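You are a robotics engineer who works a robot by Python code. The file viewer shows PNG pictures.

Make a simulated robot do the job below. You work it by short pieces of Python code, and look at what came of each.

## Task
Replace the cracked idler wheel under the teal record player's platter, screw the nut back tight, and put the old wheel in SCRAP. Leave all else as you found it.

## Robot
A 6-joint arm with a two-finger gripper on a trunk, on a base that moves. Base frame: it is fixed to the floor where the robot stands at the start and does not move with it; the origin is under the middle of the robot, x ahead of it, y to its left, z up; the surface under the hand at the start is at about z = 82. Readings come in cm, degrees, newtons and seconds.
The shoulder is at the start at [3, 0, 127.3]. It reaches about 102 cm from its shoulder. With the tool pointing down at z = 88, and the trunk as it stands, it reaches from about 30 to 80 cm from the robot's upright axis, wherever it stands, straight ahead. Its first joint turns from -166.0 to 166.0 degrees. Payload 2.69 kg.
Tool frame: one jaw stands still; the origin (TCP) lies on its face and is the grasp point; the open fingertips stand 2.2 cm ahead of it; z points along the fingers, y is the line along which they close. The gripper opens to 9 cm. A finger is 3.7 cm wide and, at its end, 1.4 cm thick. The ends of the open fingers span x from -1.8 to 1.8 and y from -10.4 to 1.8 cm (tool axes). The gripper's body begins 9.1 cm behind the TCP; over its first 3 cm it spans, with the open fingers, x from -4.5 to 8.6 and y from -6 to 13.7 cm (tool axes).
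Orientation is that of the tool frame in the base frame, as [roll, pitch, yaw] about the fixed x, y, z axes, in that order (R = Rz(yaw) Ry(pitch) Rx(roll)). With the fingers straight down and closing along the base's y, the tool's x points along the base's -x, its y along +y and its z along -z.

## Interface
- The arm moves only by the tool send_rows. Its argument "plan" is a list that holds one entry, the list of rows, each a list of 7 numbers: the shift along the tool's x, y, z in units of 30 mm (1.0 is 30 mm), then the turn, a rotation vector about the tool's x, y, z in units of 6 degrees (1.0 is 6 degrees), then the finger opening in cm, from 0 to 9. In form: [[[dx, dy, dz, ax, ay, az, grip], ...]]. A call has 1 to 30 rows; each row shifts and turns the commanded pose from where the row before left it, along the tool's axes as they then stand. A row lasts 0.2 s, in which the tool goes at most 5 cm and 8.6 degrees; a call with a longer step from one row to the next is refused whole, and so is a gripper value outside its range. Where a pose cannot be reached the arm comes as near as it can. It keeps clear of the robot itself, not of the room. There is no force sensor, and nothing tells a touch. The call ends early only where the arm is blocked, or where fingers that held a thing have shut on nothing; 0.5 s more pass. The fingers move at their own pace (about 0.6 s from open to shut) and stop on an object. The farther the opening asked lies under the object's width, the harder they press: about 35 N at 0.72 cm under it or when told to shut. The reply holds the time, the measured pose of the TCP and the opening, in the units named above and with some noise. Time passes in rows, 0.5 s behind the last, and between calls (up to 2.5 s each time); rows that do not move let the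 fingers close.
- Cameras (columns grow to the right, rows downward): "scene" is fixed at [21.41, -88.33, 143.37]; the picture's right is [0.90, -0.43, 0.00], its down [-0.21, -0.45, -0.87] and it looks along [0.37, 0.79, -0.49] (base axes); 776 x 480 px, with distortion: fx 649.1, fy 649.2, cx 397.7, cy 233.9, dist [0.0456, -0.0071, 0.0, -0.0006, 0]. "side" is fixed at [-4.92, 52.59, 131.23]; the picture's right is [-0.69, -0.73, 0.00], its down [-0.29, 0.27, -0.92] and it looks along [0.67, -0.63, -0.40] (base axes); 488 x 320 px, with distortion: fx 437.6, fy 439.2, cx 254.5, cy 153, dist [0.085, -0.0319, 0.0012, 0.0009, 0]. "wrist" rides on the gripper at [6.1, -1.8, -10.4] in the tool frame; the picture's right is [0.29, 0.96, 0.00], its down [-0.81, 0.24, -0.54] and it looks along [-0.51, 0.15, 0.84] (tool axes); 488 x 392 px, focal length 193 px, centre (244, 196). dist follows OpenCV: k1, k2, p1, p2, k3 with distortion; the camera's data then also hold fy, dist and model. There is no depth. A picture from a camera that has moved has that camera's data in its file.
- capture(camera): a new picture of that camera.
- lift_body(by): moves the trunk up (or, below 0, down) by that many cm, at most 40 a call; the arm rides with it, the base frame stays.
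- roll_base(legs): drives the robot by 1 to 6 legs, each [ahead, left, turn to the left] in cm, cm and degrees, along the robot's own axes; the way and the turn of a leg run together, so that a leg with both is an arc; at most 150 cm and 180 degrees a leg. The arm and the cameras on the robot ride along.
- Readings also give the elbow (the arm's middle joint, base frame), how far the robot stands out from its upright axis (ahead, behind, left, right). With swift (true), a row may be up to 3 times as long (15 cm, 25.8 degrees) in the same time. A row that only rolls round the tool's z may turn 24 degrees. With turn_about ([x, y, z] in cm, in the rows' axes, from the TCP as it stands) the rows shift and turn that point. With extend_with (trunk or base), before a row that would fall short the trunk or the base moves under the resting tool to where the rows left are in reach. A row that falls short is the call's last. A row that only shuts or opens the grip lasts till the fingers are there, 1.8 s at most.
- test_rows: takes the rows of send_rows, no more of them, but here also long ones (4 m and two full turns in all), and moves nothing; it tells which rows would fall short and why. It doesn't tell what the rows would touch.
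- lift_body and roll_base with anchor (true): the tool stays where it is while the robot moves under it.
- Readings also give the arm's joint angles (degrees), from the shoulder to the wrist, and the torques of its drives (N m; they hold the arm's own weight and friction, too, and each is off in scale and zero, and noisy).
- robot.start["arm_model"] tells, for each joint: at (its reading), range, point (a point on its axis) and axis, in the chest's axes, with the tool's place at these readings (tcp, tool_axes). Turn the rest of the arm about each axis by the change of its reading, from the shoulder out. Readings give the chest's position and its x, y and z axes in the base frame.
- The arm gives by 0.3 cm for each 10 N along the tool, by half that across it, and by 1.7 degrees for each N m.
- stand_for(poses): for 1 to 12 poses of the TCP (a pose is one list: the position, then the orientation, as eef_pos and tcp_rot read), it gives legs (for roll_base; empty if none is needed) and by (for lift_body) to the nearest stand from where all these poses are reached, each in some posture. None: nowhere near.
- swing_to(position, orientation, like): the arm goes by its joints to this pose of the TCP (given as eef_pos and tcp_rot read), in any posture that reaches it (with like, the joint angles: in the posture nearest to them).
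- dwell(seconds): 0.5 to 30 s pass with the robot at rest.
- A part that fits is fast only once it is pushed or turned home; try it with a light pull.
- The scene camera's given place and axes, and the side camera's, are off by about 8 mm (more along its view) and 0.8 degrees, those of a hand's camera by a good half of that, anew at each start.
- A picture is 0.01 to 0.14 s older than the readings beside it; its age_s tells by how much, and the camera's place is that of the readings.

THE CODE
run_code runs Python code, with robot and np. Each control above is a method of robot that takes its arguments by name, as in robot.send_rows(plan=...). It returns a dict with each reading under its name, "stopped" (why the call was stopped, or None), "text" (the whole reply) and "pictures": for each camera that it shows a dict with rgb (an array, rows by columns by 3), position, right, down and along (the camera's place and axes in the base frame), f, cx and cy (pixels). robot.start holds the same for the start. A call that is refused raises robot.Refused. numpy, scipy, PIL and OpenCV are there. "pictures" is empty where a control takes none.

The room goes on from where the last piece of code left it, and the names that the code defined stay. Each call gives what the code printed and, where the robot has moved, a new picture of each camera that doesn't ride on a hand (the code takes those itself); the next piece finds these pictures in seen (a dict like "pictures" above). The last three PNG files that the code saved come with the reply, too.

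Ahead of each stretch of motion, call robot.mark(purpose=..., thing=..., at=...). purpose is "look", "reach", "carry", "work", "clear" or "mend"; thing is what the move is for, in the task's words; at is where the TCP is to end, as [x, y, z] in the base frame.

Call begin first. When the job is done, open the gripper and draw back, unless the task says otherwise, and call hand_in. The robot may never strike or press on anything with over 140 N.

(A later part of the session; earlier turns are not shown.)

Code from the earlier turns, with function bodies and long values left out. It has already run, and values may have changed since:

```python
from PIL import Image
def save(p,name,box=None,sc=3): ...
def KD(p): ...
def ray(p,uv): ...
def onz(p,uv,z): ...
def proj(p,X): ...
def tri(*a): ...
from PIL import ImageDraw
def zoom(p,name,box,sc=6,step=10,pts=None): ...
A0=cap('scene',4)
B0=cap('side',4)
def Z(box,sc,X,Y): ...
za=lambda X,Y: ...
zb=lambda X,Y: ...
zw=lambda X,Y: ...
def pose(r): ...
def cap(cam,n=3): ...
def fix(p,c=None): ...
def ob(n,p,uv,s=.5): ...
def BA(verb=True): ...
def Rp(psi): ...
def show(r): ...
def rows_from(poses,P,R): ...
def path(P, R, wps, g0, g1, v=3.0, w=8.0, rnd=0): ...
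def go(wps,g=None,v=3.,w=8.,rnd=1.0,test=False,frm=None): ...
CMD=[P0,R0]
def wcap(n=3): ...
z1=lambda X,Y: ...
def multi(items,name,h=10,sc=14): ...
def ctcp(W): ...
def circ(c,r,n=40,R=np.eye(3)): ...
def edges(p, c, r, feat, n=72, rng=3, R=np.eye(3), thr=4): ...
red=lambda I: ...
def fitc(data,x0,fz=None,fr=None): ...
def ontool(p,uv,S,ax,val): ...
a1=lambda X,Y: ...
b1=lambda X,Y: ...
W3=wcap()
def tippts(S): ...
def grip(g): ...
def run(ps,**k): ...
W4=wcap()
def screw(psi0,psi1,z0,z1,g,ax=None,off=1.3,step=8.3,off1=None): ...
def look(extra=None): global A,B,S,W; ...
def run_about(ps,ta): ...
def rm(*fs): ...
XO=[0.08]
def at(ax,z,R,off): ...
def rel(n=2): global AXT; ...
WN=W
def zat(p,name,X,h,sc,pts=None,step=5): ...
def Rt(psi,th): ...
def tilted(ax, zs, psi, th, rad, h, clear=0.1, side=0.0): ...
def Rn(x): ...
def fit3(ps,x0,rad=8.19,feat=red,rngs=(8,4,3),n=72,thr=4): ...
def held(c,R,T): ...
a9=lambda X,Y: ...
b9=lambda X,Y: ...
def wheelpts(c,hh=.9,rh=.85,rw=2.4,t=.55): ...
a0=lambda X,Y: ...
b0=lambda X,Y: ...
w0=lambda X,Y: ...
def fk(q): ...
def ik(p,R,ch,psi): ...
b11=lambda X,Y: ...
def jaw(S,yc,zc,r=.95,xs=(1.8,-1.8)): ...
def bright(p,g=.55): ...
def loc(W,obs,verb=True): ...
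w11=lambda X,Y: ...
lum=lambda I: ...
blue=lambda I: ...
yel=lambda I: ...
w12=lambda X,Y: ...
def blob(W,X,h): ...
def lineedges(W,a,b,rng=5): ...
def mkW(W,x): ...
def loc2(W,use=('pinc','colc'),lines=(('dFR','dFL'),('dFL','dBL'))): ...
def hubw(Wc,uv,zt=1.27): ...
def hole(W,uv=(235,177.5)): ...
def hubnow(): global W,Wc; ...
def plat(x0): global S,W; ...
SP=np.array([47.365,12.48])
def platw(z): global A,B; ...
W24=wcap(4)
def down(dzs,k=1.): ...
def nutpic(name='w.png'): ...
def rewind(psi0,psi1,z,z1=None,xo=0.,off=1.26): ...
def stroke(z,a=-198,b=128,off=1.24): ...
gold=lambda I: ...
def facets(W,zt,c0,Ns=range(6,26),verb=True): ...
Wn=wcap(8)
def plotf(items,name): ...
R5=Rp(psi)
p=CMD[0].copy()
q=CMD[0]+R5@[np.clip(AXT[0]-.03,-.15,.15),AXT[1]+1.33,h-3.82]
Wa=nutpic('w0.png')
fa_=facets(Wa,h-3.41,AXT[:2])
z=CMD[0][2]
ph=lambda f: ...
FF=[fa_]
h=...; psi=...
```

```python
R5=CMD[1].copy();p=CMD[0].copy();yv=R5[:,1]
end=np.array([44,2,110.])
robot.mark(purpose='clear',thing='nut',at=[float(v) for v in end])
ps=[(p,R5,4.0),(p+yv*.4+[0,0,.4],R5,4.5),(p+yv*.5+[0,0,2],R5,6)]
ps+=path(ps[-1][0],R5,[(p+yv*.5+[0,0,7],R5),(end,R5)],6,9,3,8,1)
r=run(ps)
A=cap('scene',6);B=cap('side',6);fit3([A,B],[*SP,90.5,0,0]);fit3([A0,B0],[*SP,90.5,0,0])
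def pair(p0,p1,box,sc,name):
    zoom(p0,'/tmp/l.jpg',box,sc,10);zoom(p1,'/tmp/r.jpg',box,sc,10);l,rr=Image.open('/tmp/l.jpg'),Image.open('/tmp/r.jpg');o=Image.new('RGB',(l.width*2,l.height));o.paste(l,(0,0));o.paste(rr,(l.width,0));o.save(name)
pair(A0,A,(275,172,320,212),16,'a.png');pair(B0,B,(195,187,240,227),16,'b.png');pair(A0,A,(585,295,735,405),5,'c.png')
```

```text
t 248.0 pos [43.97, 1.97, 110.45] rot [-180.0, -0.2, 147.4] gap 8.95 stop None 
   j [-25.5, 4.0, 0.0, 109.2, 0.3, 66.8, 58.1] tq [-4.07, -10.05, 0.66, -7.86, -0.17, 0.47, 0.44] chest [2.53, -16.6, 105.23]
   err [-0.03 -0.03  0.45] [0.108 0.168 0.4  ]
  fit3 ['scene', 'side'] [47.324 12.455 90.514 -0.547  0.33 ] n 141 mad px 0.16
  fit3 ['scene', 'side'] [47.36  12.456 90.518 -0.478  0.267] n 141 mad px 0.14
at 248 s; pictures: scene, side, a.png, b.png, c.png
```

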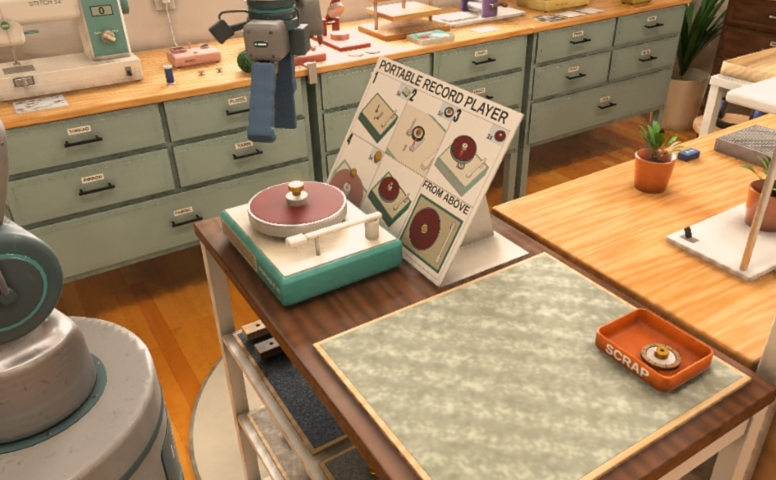

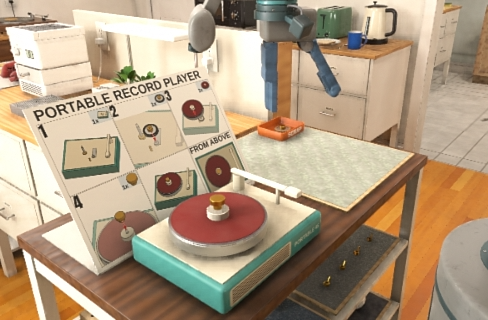

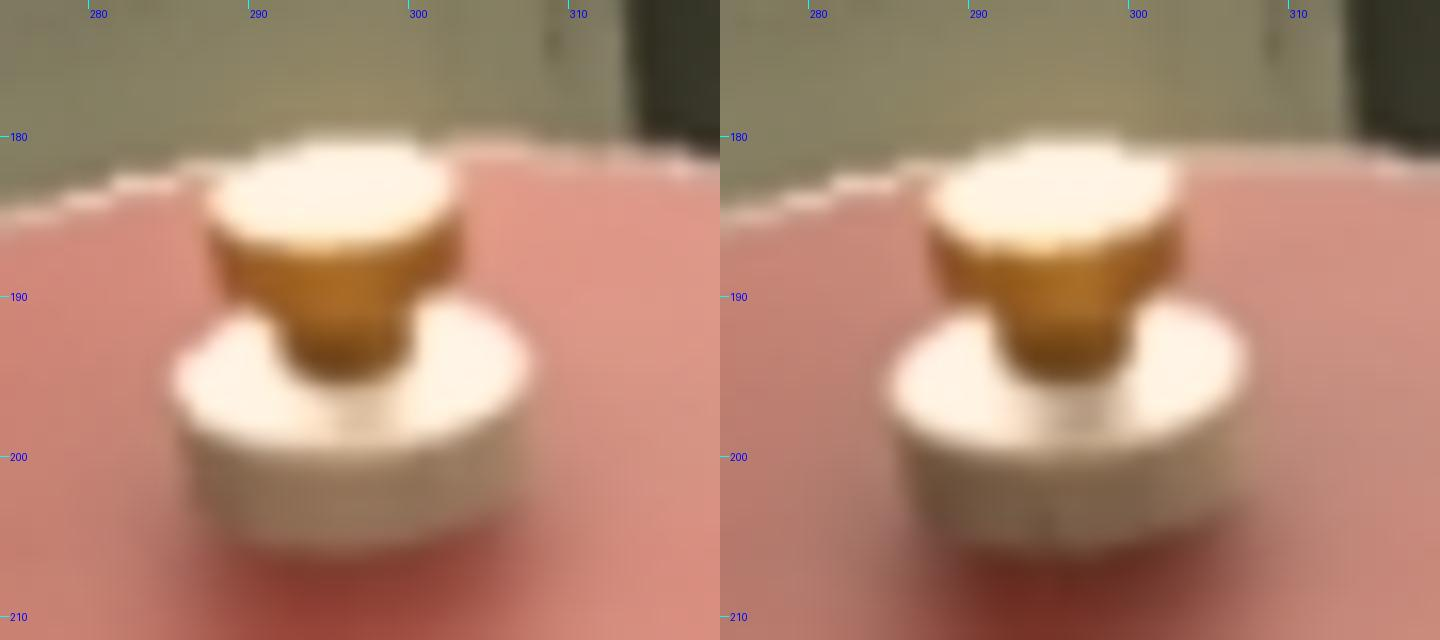

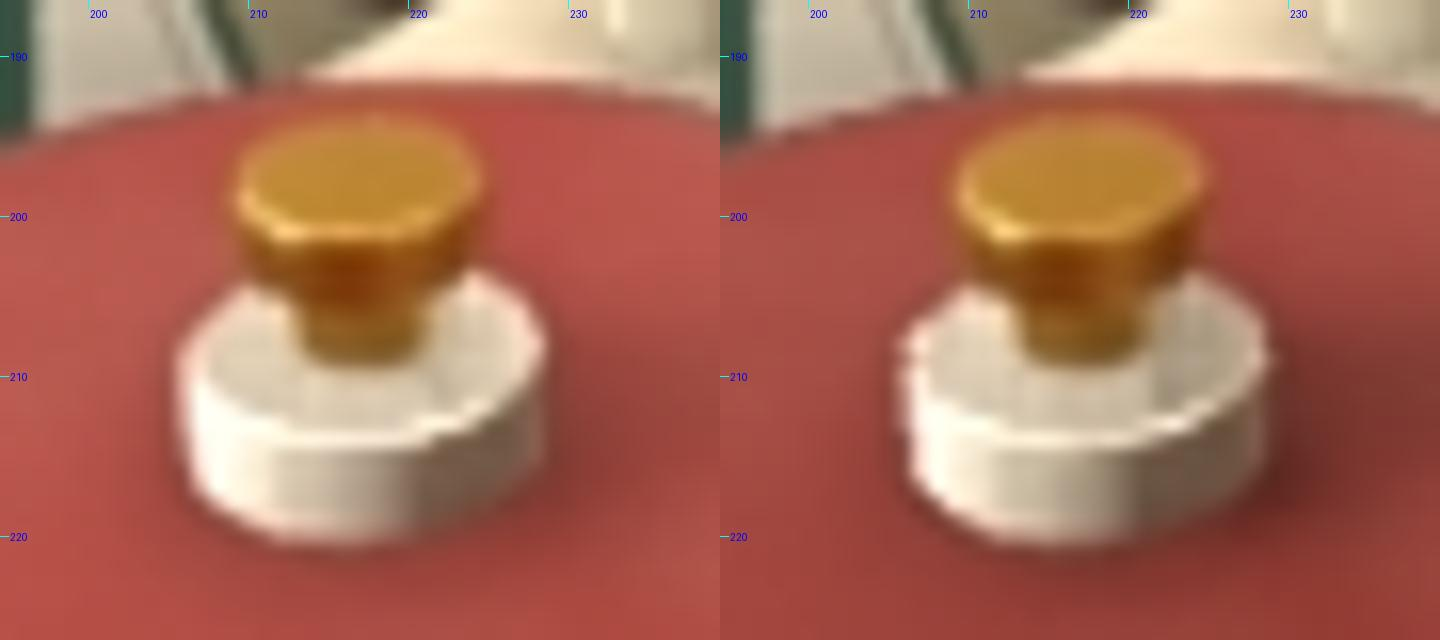

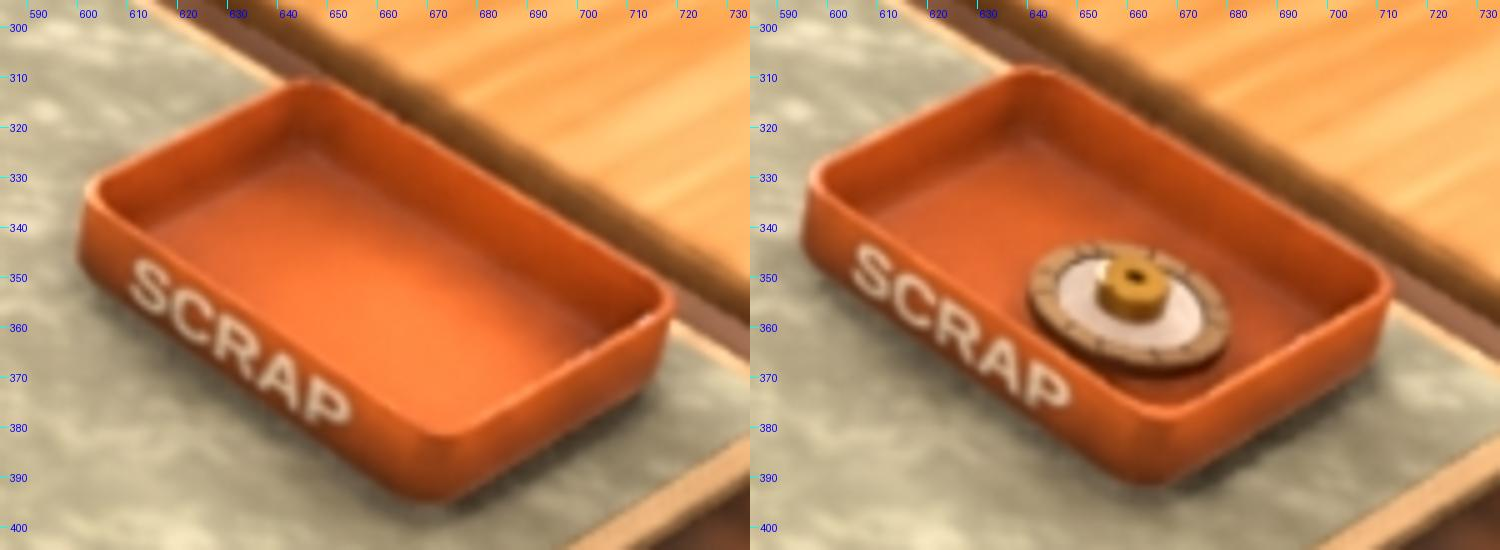

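Request:
hand_in()

```text
Handed in.
```

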